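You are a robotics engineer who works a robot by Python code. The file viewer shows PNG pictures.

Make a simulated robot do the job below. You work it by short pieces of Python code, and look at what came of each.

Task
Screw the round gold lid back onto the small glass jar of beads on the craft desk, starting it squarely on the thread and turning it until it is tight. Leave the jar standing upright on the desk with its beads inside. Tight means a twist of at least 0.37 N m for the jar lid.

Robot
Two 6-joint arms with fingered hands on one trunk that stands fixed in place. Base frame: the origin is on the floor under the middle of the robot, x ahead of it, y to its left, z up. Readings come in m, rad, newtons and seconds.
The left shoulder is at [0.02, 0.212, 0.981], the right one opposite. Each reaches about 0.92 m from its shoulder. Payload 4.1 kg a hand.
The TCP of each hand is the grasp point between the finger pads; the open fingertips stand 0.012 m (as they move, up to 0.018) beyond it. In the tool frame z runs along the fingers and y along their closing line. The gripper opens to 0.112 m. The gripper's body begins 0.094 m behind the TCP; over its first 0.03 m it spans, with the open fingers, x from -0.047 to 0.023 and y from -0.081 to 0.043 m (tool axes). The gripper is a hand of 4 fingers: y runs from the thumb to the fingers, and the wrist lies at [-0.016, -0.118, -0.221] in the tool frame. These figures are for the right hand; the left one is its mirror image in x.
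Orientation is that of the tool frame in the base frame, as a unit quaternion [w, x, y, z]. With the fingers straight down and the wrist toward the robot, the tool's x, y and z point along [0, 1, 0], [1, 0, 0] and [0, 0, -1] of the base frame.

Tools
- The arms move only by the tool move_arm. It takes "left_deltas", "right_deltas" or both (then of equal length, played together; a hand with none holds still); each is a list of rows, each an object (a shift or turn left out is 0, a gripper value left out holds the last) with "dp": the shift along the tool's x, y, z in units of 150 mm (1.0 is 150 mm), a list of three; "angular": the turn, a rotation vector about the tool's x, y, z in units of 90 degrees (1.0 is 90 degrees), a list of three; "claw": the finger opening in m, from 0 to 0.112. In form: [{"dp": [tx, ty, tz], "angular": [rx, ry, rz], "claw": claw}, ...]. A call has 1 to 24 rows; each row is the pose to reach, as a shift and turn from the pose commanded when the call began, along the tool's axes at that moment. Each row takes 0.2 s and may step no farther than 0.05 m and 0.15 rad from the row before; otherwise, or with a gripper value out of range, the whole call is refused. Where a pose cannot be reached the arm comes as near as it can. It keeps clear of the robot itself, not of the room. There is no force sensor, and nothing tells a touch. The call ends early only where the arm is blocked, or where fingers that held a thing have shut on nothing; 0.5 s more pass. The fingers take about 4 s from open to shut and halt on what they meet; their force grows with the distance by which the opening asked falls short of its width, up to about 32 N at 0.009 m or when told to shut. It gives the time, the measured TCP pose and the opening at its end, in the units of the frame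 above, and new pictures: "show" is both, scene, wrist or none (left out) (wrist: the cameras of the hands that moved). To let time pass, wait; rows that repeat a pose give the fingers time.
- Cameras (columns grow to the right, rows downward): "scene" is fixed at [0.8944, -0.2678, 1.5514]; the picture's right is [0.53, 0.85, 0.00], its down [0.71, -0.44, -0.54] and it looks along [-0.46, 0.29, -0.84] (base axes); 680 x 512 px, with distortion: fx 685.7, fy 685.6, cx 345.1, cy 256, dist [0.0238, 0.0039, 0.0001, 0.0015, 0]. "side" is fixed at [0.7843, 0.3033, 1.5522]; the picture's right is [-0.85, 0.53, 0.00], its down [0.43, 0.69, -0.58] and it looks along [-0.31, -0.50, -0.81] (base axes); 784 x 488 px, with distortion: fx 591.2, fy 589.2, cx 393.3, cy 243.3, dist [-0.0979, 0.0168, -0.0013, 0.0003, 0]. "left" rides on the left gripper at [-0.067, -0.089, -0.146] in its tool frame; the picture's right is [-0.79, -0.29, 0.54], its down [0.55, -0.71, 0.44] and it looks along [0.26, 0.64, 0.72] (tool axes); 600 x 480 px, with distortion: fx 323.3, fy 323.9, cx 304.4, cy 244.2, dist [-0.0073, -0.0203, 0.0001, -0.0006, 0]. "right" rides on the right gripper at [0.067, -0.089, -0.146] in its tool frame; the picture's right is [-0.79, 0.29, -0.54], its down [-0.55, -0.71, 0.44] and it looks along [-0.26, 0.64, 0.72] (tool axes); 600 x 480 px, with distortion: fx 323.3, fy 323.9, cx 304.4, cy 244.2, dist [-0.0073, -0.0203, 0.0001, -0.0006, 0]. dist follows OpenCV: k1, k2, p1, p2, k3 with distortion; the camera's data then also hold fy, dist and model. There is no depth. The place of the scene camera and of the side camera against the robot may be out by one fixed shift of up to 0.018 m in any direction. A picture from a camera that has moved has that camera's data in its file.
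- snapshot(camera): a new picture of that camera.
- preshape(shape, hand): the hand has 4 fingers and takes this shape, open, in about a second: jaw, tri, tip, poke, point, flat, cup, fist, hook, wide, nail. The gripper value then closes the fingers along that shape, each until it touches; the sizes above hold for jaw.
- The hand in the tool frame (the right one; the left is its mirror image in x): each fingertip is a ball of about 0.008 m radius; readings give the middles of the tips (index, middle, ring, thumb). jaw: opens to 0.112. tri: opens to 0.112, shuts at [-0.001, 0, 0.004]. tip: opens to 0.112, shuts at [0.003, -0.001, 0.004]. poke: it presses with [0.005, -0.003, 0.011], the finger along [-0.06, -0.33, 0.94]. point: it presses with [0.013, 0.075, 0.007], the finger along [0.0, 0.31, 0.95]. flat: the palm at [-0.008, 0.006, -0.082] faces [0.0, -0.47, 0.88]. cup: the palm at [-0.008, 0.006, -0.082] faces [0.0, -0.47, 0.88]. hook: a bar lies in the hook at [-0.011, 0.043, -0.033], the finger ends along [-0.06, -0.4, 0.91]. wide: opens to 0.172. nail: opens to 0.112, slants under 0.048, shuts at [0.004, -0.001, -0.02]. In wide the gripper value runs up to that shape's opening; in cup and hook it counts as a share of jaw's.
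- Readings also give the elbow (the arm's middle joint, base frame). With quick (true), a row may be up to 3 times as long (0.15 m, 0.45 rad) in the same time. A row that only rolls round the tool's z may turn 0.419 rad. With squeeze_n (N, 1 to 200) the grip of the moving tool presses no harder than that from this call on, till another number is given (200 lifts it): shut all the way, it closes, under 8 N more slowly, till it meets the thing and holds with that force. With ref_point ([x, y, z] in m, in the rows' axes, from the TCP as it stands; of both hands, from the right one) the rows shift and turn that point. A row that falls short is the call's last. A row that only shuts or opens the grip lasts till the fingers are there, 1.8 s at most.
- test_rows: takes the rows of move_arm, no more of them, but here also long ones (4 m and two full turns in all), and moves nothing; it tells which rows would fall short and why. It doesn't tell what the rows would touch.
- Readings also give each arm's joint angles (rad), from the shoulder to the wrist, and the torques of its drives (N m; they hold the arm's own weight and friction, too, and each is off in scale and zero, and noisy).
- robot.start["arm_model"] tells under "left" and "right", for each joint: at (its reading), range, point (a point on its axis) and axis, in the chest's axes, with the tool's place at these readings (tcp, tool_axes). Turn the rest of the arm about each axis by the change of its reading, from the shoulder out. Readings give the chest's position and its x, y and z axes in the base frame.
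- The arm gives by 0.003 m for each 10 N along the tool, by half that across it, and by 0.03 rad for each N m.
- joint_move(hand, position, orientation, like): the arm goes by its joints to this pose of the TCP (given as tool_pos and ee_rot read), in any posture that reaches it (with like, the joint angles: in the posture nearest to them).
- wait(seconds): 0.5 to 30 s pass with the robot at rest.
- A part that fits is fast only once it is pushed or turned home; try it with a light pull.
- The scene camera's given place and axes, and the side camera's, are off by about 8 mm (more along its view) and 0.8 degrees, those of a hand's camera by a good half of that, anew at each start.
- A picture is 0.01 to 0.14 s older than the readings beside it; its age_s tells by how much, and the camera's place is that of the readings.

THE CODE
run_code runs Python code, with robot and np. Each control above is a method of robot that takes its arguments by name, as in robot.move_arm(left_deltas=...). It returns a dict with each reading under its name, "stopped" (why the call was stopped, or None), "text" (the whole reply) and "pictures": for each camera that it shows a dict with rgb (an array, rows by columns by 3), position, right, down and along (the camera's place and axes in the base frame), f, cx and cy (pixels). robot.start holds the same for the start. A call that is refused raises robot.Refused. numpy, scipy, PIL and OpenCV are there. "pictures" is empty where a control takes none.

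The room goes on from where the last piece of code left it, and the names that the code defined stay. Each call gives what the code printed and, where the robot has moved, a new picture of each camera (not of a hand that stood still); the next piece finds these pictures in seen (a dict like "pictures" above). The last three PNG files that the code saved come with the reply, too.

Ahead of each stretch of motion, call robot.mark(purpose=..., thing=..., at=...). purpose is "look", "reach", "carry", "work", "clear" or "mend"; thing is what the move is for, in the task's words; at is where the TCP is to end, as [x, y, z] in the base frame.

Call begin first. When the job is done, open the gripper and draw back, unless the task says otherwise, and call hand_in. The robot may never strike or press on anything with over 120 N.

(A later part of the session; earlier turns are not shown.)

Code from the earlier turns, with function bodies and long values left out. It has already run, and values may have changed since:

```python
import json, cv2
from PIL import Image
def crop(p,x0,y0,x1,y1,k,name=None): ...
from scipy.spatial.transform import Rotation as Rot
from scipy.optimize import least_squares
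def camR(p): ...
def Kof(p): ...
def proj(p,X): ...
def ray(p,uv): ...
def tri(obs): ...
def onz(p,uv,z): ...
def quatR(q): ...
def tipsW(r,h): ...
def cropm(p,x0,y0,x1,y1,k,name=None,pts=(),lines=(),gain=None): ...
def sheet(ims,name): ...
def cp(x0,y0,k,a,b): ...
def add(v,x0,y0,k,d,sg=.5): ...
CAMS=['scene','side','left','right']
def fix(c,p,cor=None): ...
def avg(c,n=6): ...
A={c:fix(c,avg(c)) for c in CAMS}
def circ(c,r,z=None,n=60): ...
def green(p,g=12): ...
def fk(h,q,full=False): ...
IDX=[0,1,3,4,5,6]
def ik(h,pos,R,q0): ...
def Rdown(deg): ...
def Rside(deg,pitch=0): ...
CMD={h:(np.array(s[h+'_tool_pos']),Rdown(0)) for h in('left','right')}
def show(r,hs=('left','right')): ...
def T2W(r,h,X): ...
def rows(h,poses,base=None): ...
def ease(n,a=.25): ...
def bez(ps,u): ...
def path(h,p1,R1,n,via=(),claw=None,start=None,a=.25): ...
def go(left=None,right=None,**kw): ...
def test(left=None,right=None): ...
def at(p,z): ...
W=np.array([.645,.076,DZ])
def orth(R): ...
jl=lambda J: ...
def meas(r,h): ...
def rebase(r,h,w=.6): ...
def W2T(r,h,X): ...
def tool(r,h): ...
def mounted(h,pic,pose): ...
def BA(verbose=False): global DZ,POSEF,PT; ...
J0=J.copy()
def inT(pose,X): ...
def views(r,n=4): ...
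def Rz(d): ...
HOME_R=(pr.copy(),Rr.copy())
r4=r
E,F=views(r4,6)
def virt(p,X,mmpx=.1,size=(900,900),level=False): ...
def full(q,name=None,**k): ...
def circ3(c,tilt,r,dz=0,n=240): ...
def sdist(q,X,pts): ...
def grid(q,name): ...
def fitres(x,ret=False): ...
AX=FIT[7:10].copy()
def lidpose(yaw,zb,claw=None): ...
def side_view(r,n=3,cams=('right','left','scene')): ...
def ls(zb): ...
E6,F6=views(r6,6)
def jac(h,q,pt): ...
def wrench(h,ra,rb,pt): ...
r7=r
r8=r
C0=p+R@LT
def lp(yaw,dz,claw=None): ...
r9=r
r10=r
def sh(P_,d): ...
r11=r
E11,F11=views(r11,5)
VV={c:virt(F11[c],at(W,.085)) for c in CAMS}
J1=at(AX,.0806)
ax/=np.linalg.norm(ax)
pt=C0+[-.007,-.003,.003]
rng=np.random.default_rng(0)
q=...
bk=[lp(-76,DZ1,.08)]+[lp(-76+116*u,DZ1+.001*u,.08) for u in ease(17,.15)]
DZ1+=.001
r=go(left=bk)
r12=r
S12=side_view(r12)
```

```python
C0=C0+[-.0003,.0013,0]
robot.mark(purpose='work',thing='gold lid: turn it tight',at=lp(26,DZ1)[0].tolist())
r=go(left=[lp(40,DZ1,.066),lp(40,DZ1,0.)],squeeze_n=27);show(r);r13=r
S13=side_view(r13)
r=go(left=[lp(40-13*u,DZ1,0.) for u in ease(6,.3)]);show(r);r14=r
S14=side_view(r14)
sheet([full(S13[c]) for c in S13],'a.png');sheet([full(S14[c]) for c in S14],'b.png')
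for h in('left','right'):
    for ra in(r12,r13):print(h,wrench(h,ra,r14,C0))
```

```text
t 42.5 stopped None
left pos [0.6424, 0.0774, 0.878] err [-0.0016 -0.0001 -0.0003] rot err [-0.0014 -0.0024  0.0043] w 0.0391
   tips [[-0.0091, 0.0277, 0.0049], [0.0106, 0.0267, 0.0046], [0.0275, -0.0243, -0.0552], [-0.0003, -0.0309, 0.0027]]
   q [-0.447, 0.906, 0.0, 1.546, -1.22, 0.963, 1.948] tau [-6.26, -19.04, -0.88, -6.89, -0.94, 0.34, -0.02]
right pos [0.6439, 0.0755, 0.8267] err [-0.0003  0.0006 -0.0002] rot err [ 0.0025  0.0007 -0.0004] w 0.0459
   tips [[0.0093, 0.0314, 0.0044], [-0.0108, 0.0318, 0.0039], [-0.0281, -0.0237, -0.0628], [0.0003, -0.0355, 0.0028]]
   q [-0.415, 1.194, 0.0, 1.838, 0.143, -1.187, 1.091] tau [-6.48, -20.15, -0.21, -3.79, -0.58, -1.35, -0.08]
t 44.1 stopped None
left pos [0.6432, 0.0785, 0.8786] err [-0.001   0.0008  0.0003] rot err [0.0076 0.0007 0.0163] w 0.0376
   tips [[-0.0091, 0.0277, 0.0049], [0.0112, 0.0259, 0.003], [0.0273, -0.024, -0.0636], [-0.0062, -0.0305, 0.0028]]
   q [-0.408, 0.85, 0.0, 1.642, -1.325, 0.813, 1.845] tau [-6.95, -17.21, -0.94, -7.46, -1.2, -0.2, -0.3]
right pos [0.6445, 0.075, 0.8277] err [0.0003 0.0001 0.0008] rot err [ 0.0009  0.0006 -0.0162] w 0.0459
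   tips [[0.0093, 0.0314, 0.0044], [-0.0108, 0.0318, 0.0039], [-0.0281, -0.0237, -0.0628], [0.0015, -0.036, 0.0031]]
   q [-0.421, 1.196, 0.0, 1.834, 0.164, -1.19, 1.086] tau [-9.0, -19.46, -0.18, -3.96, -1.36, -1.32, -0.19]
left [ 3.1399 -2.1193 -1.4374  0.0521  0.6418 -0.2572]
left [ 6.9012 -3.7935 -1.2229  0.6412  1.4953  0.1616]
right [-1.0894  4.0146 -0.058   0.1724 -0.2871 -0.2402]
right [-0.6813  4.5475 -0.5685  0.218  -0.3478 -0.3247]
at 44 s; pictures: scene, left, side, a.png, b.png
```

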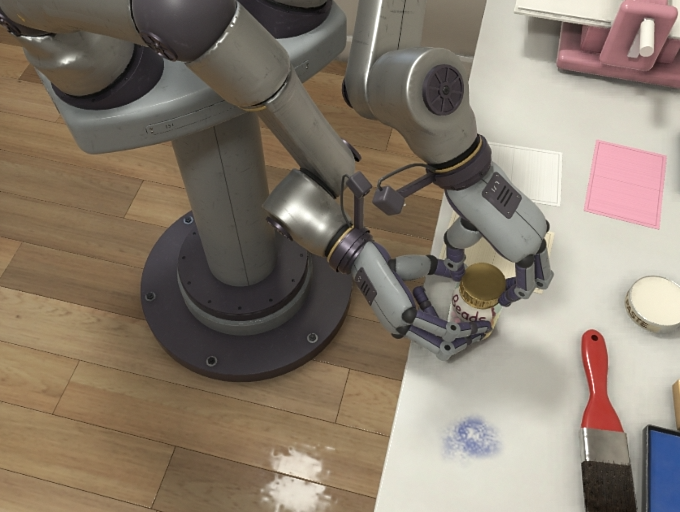

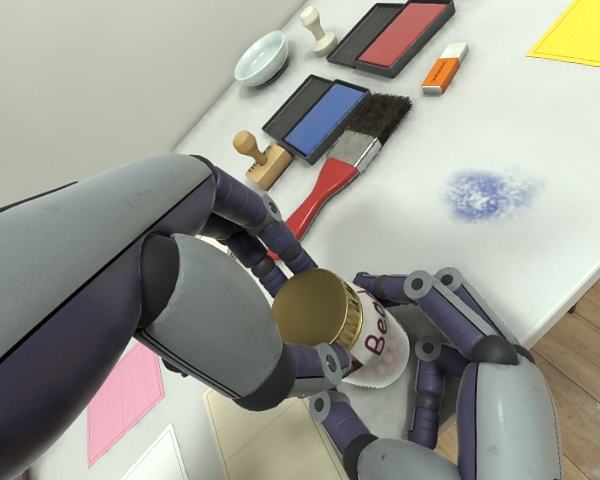

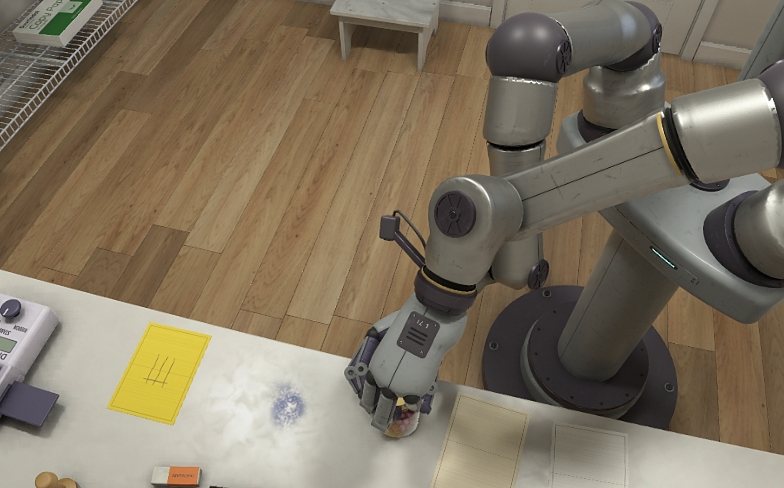

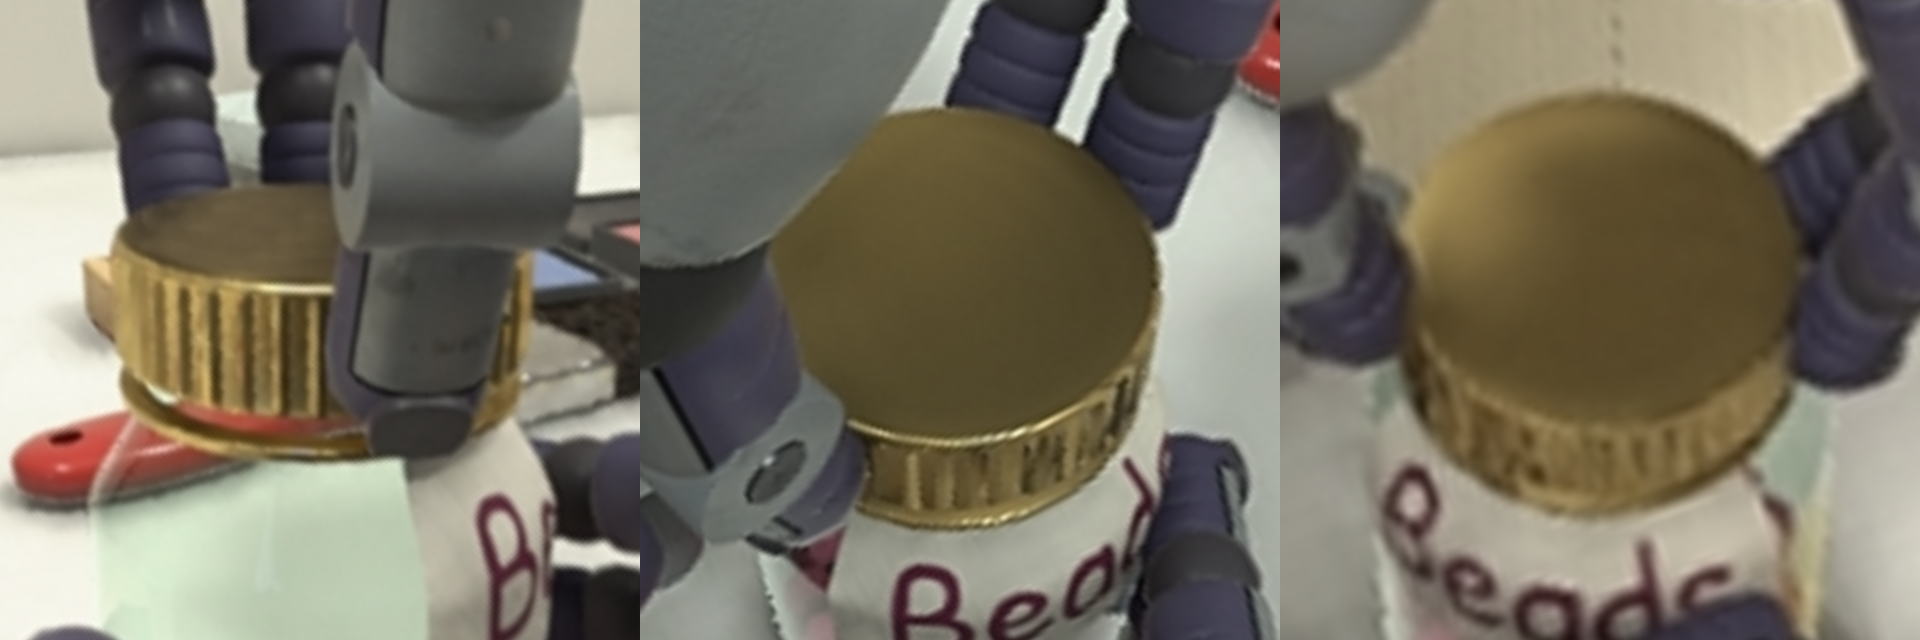

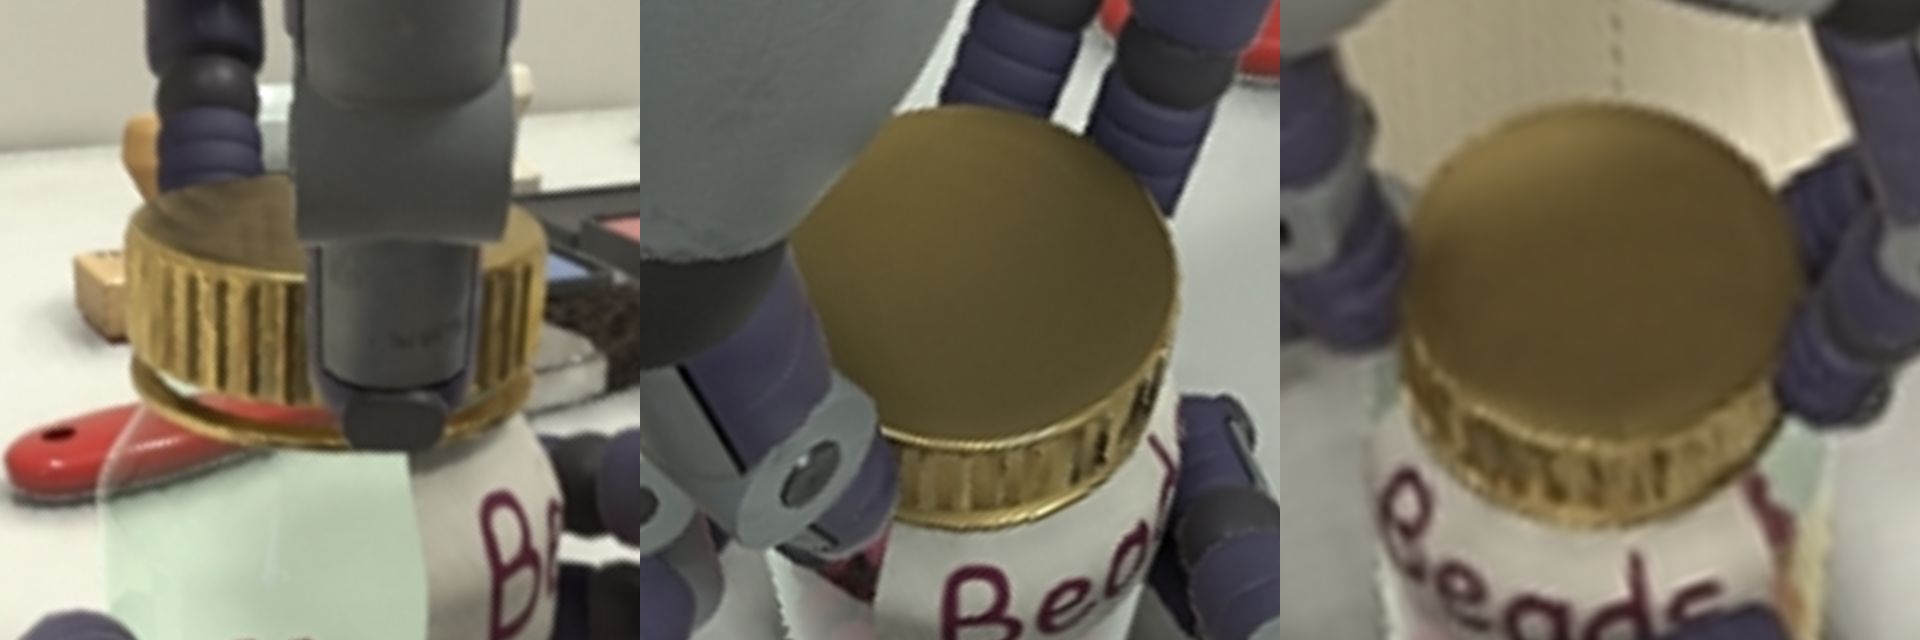

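```python
def rotz(ra,rb,h): return Rot.from_matrix(tool(rb,h)[1]@tool(ra,h)[1].T).as_rotvec(),tool(rb,h)[0]-tool(ra,h)[0]
for nm,rb in(('r8',r8),('r9',r9),('r10',r10),('r11',r11),('r12',r12),('r13',r13),('r14',r14)): print(nm,*rotz(r4,rb,'right'))
def camrot(pa,pb):
    ga=cv2.cvtColor(pa['rgb'],cv2.COLOR_RGB2GRAY);gb=cv2.cvtColor(pb['rgb'],cv2.COLOR_RGB2GRAY)
    gb=np.clip(gb*(ga[:120,330:].mean()/gb[:120,330:].mean()),0,255).astype(np.uint8)
    m=np.zeros_like(ga);m[5:125,320:520]=255;m[340:470,120:255]=255;m[125:175,310:360]=255;m[55:110,225:270]=255
    f=cv2.goodFeaturesToTrack(ga,80,.02,6,mask=m);g,st,er=cv2.calcOpticalFlowPyrLK(ga,gb,f,None,winSize=(15,15),maxLevel=2)
    q=fix('right',mounted('right',pa,tool(r4,'right')));ok=(st[:,0]==1)&(er[:,0]<12);f=f[ok,0];g=g[ok,0]
    X=[]
    for uv in f:
        o,d=ray(q,uv);t=(DZ+.01-o[2])/d[2];X.append(o+d*(t if 0<t<1 else 1.))
    X=np.array(X);p0,R0=tool(r4,'right')
    so=least_squares(lambda e:np.r_[(proj(fix('right',mounted('right',pa,(p0+e[:3],Rot.from_rotvec(e[3:]).as_matrix()@R0))),X)-g).ravel()/.3,e[:3]/.002],np.zeros(6),loss='soft_l1',x_scale=.001)
    return so.x,len(f),np.median(abs(so.fun))
R14=avg('right',4)
print('r6',camrot(E['right'],E6['right']));print('r11',camrot(E['right'],E11['right']));print('r14',camrot(E['right'],R14))
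```

```text
r8 [-0.0002  0.0023  0.0001] [ 0.     -0.0001 -0.0003]
r9 [ 0.0001  0.001  -0.0017] [ 0.0014 -0.      0.0003]
r10 [-0.0001  0.0003  0.0002] [0.001  0.0002 0.0008]
r11 [-0.0011 -0.0067 -0.0118] [-0.0006 -0.0013  0.0018]
r12 [-0.0005  0.0016  0.0003] [0.0006 0.0002 0.0001]
r13 [0.0003 0.0015 0.0011] [0.0006 0.0004 0.0002]
r14 [-0.001   0.0014 -0.0141] [ 0.0011 -0.0002  0.0007]
r6 (array([-0.0001, -0.0002,  0.0001, -0.0009,  0.0004,  0.0005]), 76, np.float64(0.12414167425191636))
r11 (array([-0.001 , -0.0019,  0.0015, -0.0013, -0.008 , -0.011 ]), 58, np.float64(0.4293632865311755))
r14 (array([ 0.0009, -0.0013, -0.0002, -0.0002,  0.0012, -0.013 ]), 72, np.float64(0.26538303490800297))
at 44 s; pictures: none, as the robot has not moved
```

```python
robot.mark(purpose='work',thing='gold lid: turn it tight',at=lp(17,DZ1)[0].tolist())
r=go(left=[lp(27-10*u,DZ1,0.) for u in ease(5,.3)]);show(r);r15=r
S15=side_view(r15);sheet([full(S15[c]) for c in S15],'a.png')
R15=avg('right',4);print(rotz(r4,r15,'right'),camrot(E['right'],R15))
for h in('left','right'):
    for ra in(r12,r14):print(h,wrench(h,ra,r15,C0))
```

```text
t 45.4 stopped None
left pos [0.6433, 0.0781, 0.8785] err [-0.001   0.0003  0.0002] rot err [ 0.0075 -0.0005  0.0288] w 0.0376
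   tips [[-0.0091, 0.0277, 0.0049], [0.0112, 0.0259, 0.003], [0.0273, -0.024, -0.0636], [-0.0043, -0.031, 0.003]]
   q [-0.375, 0.815, 0.0, 1.698, -1.401, 0.696, 1.761] tau [-6.67, -17.43, -0.92, -6.68, -1.31, -0.47, -0.5]
right pos [0.6444, 0.0751, 0.8277] err [0.0002 0.0002 0.0008] rot err [-0.0013  0.0008 -0.0205] w 0.046
   tips [[0.0093, 0.0314, 0.0044], [-0.0108, 0.0318, 0.0039], [-0.0281, -0.0237, -0.0628], [0.0015, -0.036, 0.0031]]
   q [-0.424, 1.197, 0.0, 1.833, 0.175, -1.192, 1.084] tau [-8.59, -20.01, -0.21, -3.49, -1.39, -1.21, -0.19]
(array([-0.0022,  0.0019, -0.0201]), array([ 0.0011, -0.0004,  0.0006])) (array([ 0.0008, -0.0015, -0.0001, -0.0005,  0.0013, -0.0187]), 71, np.float64(0.3522891035286572))
left [-0.4802  0.3721 -2.2458 -0.6113 -0.3149 -1.0104]
left [-3.7542  2.4272 -0.9521 -0.6323 -1.0586 -0.6959]
right [-2.3493  1.6502  1.5458 -0.0435  0.1413  0.2796]
right [-1.2393 -2.3578  1.6095 -0.2162  0.4325  0.5209]
at 45 s; pictures: scene, left, side, a.png
```

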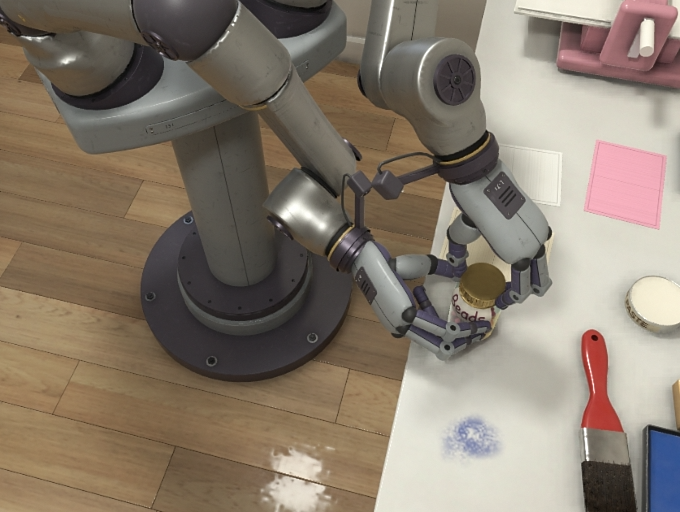

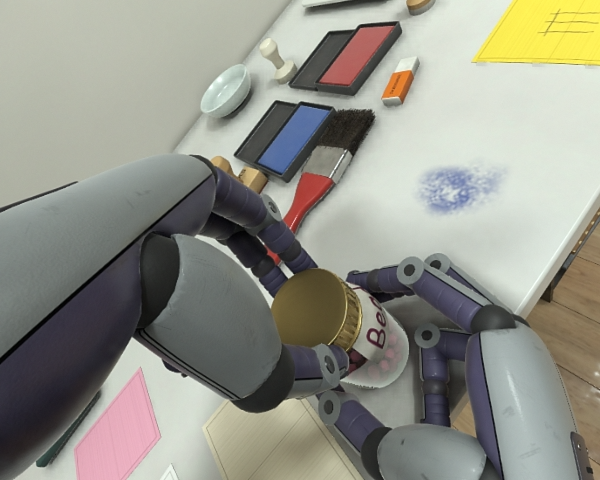

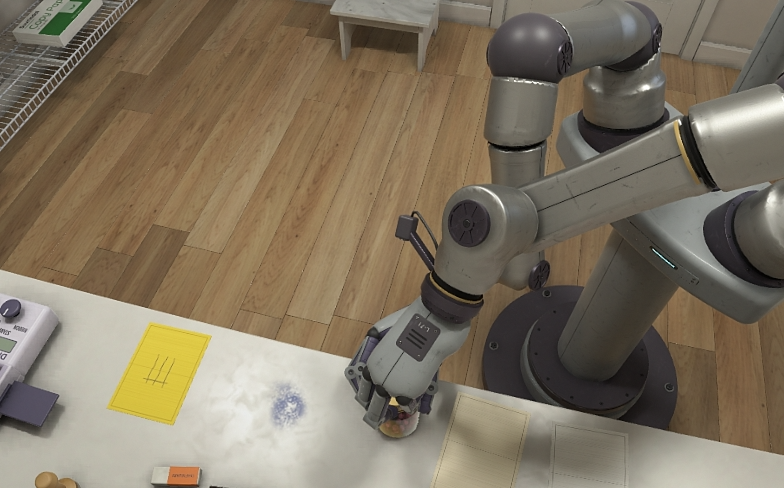

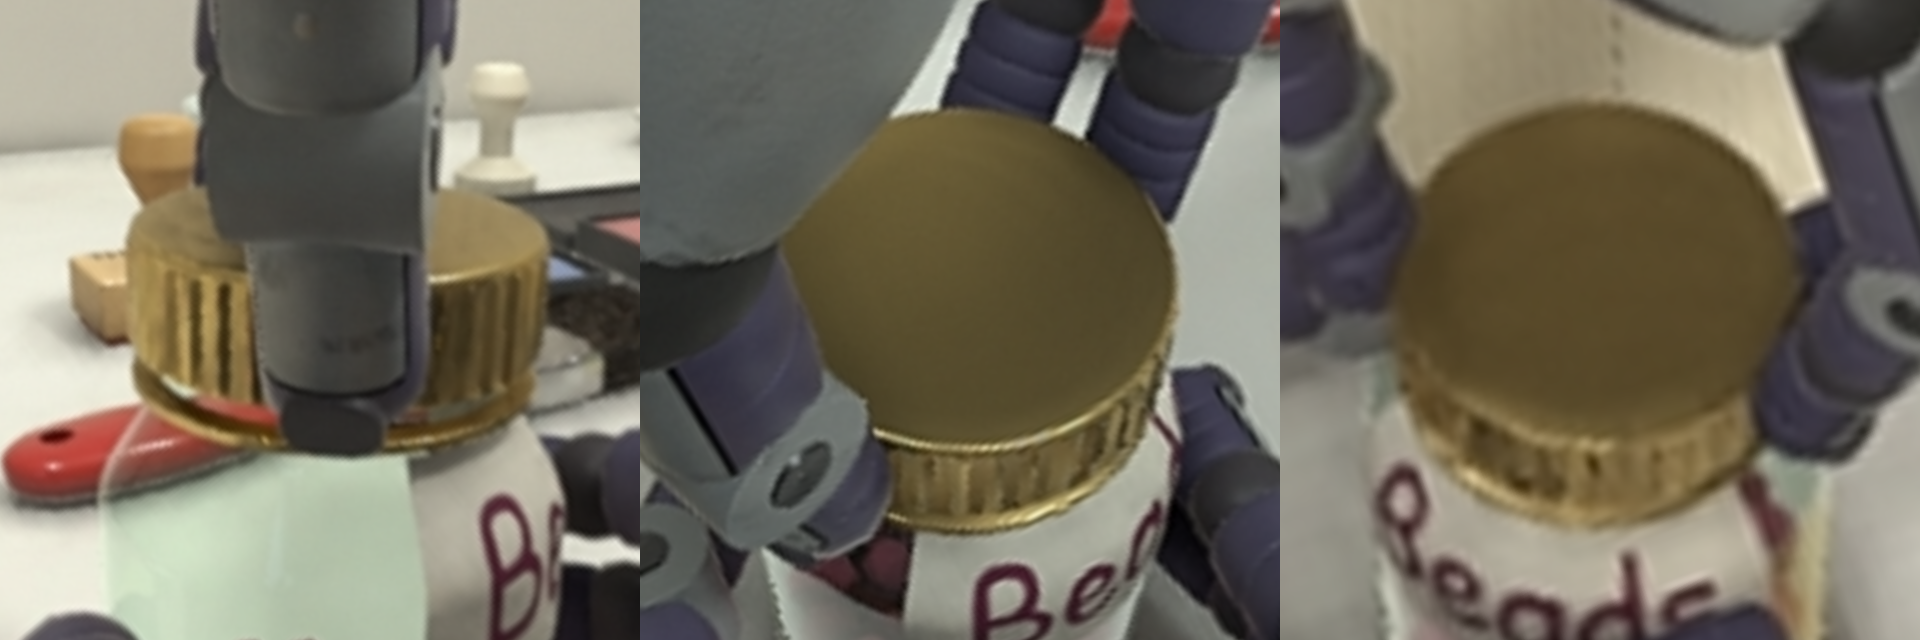

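```python
p,R=CMD['left'];end=np.array([.57,.19,1.01])
robot.mark(purpose='clear',thing='gold lid',at=end.tolist())
r=go(left=[(p,R,.08)]+path('left',end,Rdown(5),8,via=[p+[0,0,.10]],claw=.08));show(r);r16=r
S16=side_view(r16,cams=('right','scene','side'));sheet([full(S16[c],lines=ls(.0845)) for c in S16],'a.png');print(rotz(r4,r16,'right'))
```

```text
t 48.6 stopped None
left pos [0.5683, 0.1903, 1.0105] err [-0.0017  0.0003  0.0005] rot err [ 0.0029 -0.0027  0.0075] w 0.0809
   tips [[-0.0097, 0.0476, 0.004], [0.0108, 0.0475, 0.004], [0.0274, -0.0219, -0.0446], [0.0002, -0.0485, 0.0023]]
   q [-0.3, 0.36, 0.0, 1.895, -1.075, 0.592, 1.114] tau [-4.72, -11.91, -0.98, -8.09, -0.8, -0.19, -0.06]
right pos [0.6444, 0.0763, 0.8271] err [0.0002 0.0014 0.0002] rot err [ 0.0036  0.0013 -0.0018] w 0.0457
   tips [[0.0093, 0.0314, 0.0044], [-0.0113, 0.0327, 0.0041], [-0.0281, -0.0237, -0.0628], [-0.0013, -0.0359, 0.0032]]
   q [-0.417, 1.192, 0.0, 1.838, 0.145, -1.185, 1.091] tau [-5.99, -19.28, -0.12, -3.8, -0.25, -1.12, -0.18]
(array([0.0011, 0.0019, 0.0004]), array([0.0008, 0.0011, 0.0009]))
at 49 s; pictures: scene, left, side, a.png
```

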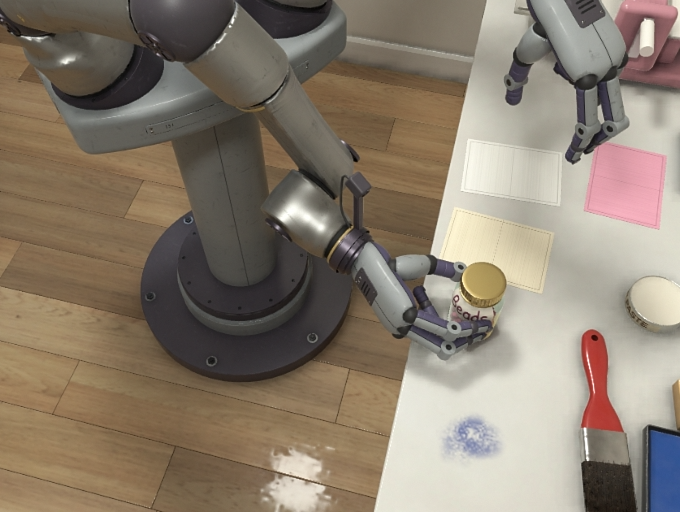

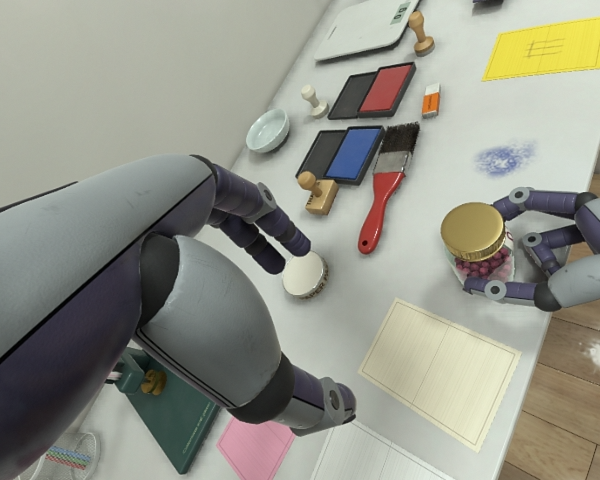

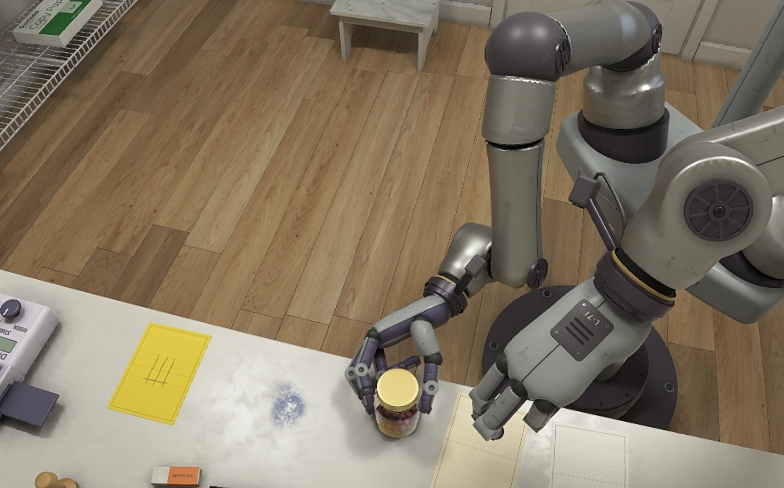

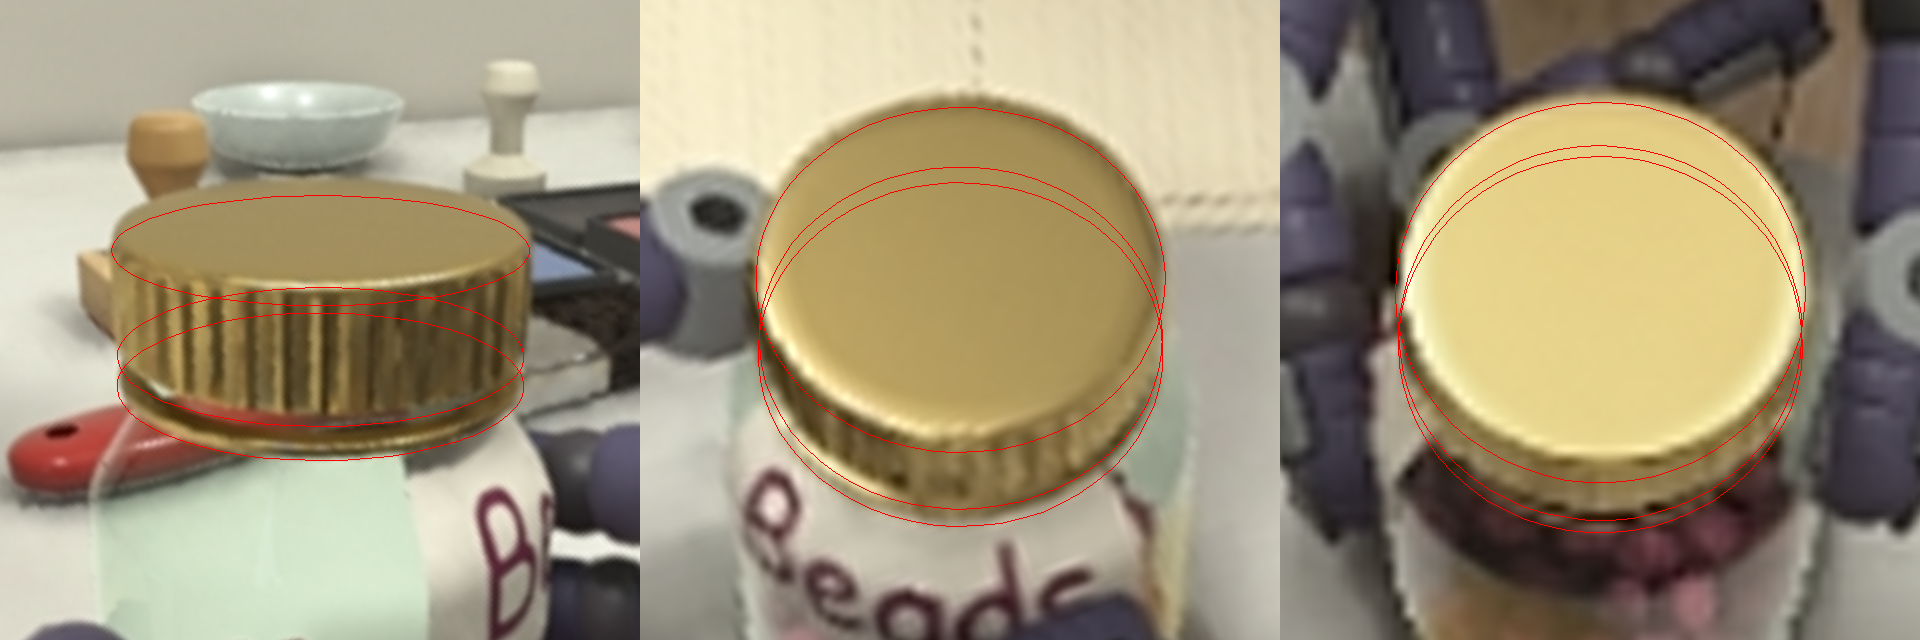

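```python
pr,Rr=CMD['right'];d=HOME_R[0]-pr;n=12
Rp=[(pr+d*u+[0,0,.010*min(1,np.sin(np.pi*(i+1)/n)*1.7)],Rr,None) for i,u in enumerate(np.r_[0,ease(n-2,.35),1])]
robot.mark(purpose='carry',thing='glass jar of beads, back to its place on the desk',at=HOME_R[0].tolist())
r=go(right=Rp);show(r,['right']);r17=r
_,F17=views(r17,2)
sheet([full(virt(F17[c],at(J0,.05),.22,(520,640)),lines=jl(J0)) for c in('scene','left','side')],'a.png')
```

```text
t 51.3 stopped None
right pos [0.7658, -0.0469, 0.8271] err [0.0003 0.0016 0.0002] rot err [ 0.0007 -0.0018  0.0006] w 0.0463
   tips [[0.0087, 0.0318, 0.0051], [-0.0113, 0.0327, 0.0041], [-0.0281, -0.0237, -0.0628], [-0.0002, -0.0361, 0.0023]]
   q [-0.108, 1.199, 0.0, 1.501, -0.216, -0.864, 1.203] tau [-7.07, -20.69, -0.09, -4.85, -0.42, -0.99, -0.17]
at 51 s; pictures: scene, right, side, a.png
```

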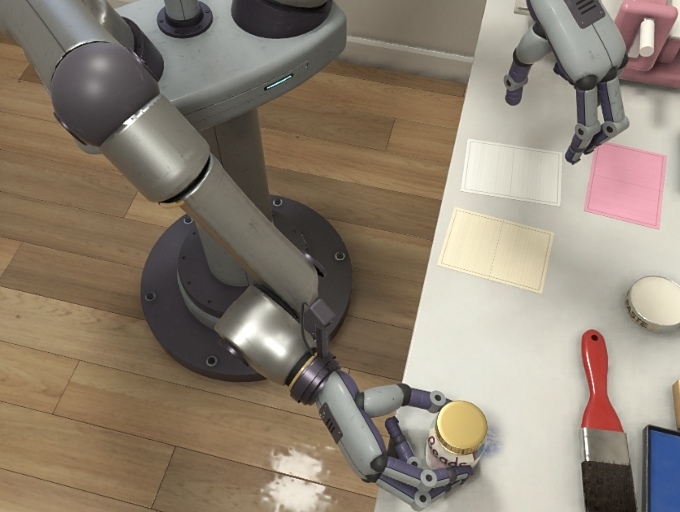

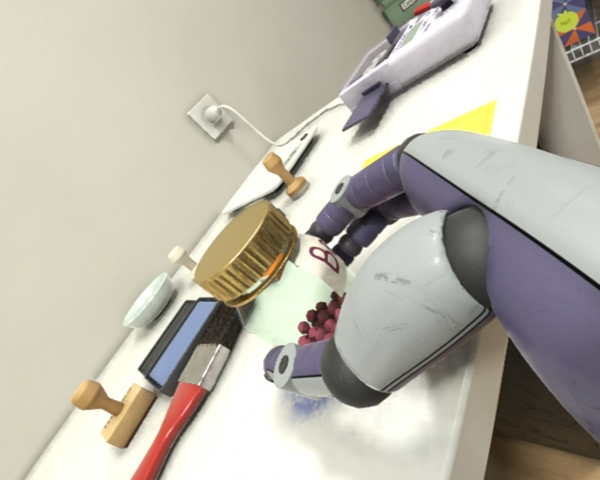

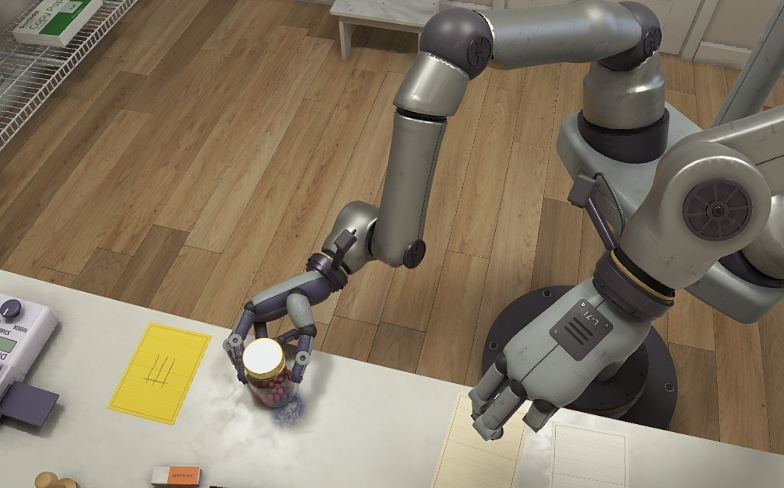

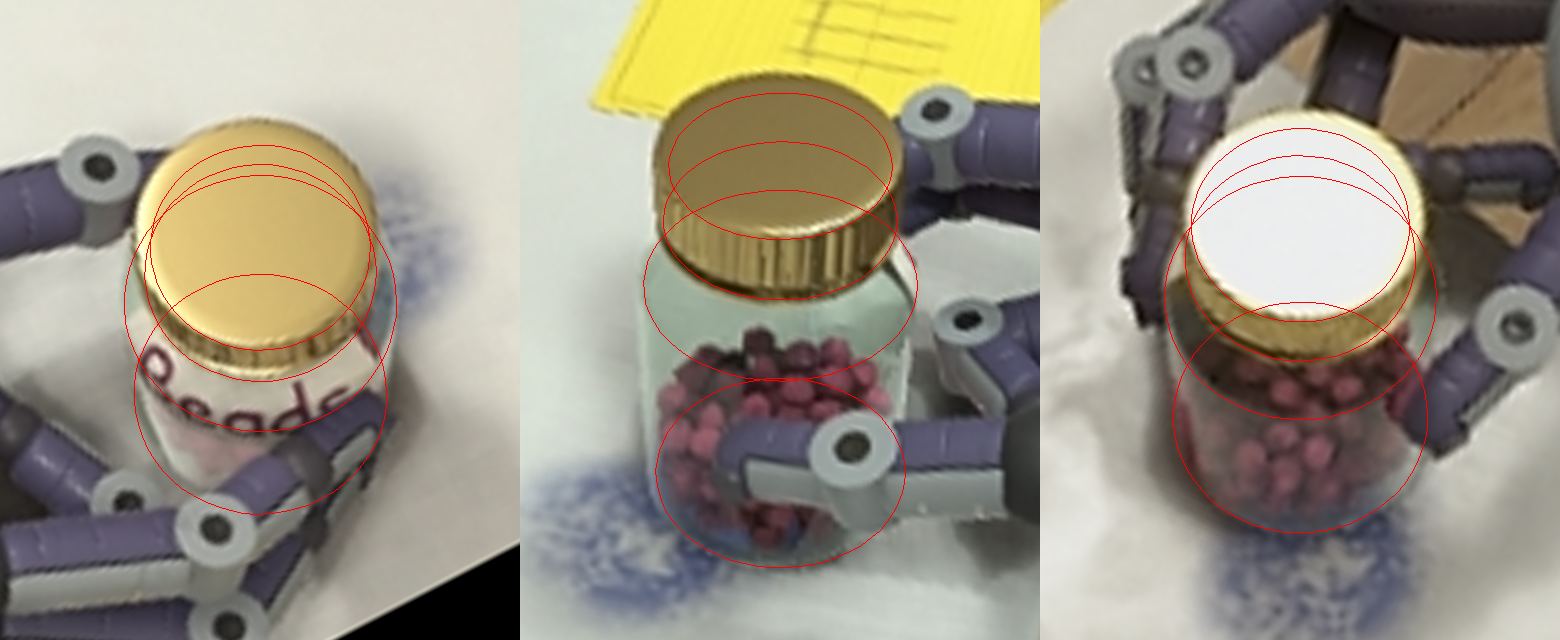

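```python
p,R=CMD['right'];end=p-R[:,2]*.16+[0,0,.04]
robot.mark(purpose='clear',thing='glass jar of beads',at=end.tolist())
r=go(right=[(p,R,.094)]+path('right',end,R,8,via=[p-R[:,2]*.09],claw=.094));show(r);r18=r
_,F18=views(r18,3)
sheet([full(virt(F18[c],at(J0,.05),.25,(440,560))) for c in CAMS],'a.png')
sheet([Image.fromarray(np.clip(abs(F18[c]['f32']*A[c]['f32'].mean()/F18[c]['f32'].mean()-A[c]['f32'])*3,0,255).astype(np.uint8)) for c in('scene','side')],'b.png')
```

```text
t 54.4 stopped None
left pos [0.5685, 0.1899, 1.0103] err [-0.0015 -0.0001  0.0003] rot err [0.0028 0.0001 0.0075] w 0.0809
   tips [[-0.0097, 0.0476, 0.004], [0.0108, 0.0475, 0.004], [0.0274, -0.0219, -0.0446], [0.0002, -0.0485, 0.0023]]
   q [-0.3, 0.361, 0.0, 1.892, -1.073, 0.593, 1.112] tau [-4.42, -12.33, -0.88, -7.78, -0.99, -0.19, 0.01]
right pos [0.6812, -0.181, 0.8999] err [-0.0009  0.      0.0001] rot err [ 0.0025  0.0007 -0.0004] w 0.095
   tips [[0.0111, 0.0538, 0.005], [-0.0109, 0.0555, 0.0048], [-0.0264, -0.0228, -0.0448], [-0.0001, -0.0556, 0.003]]
   q [0.105, 0.827, 0.0, 1.965, -0.447, -0.976, 1.26] tau [-6.68, -18.3, -0.2, -4.91, -0.64, -1.46, -0.04]
at 54 s; pictures: scene, right, side, a.png, b.png
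```

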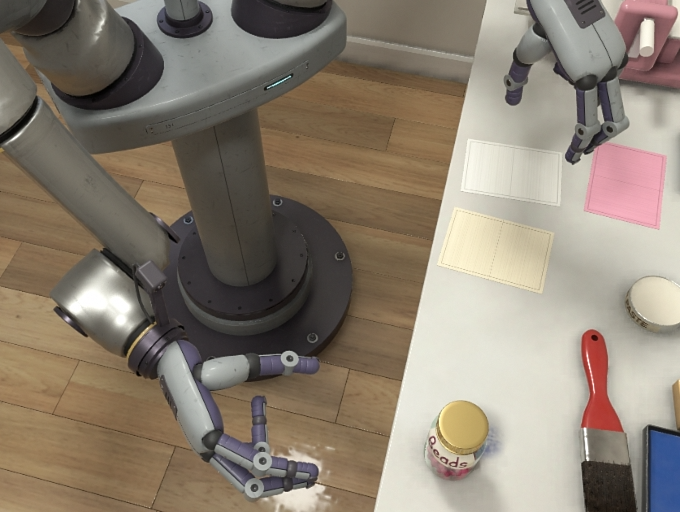

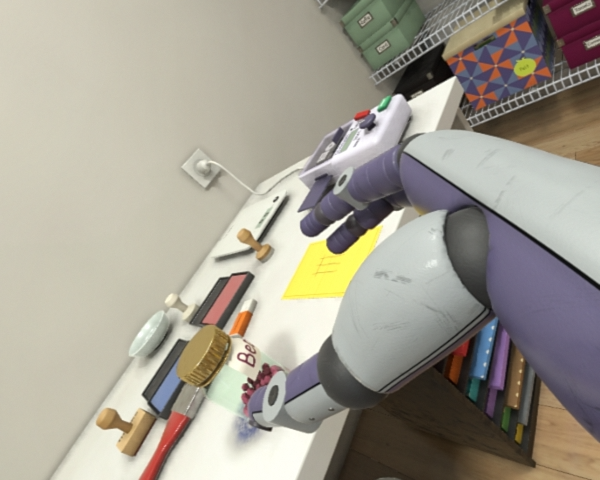

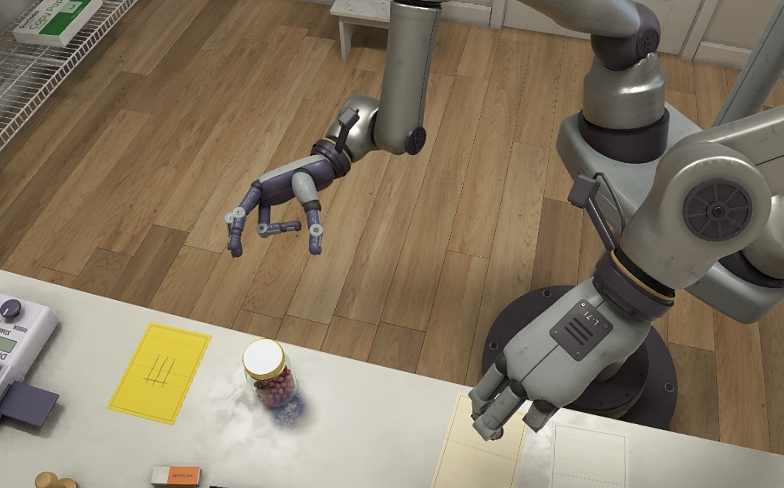

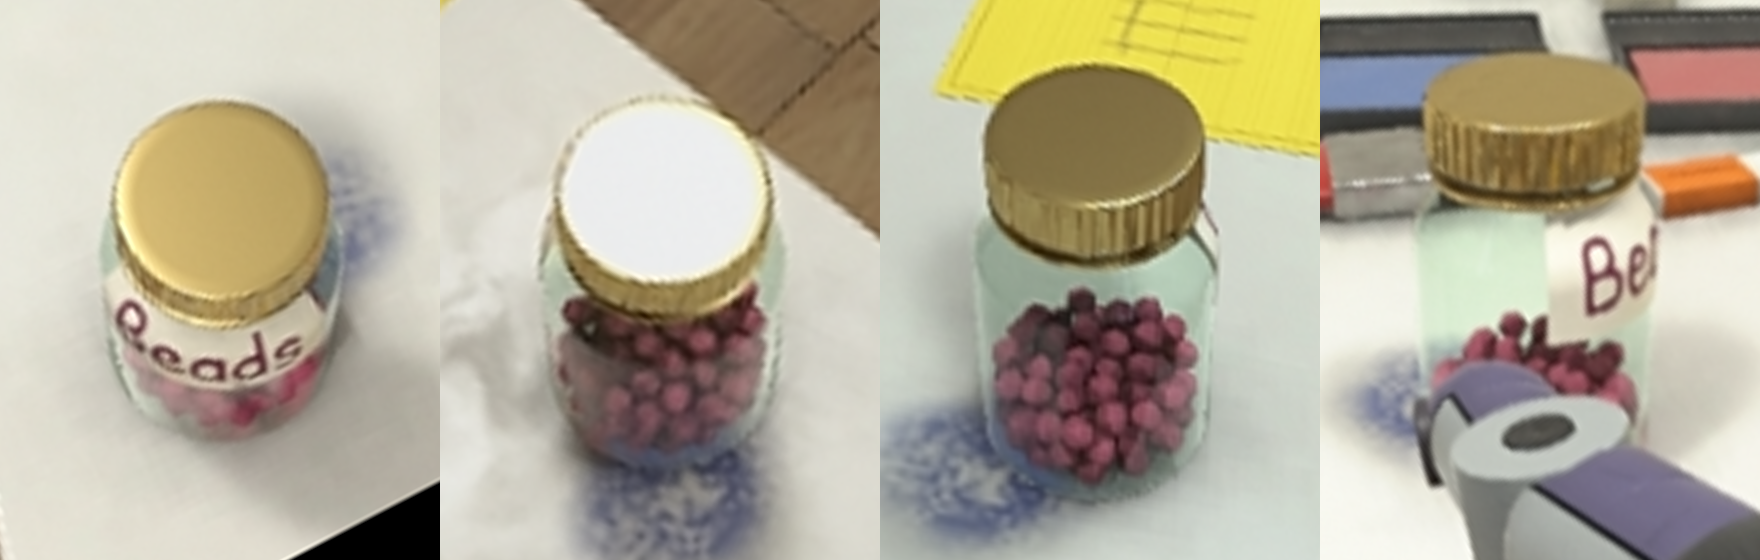

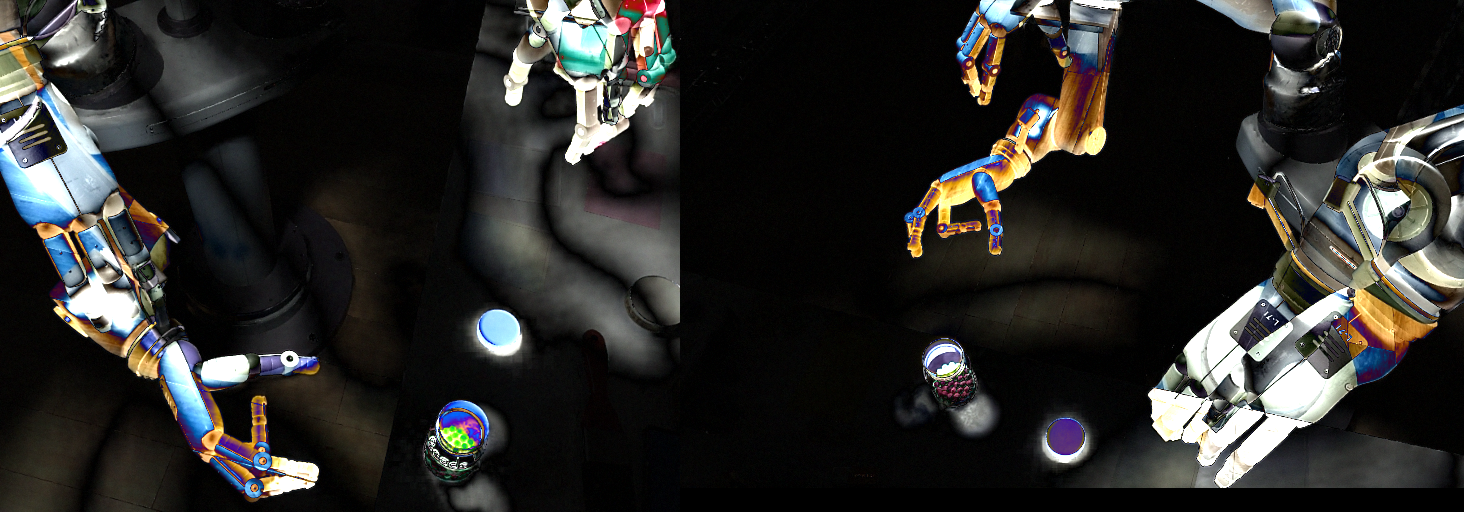

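Request:
hand_in()

```text
Handed in.
```

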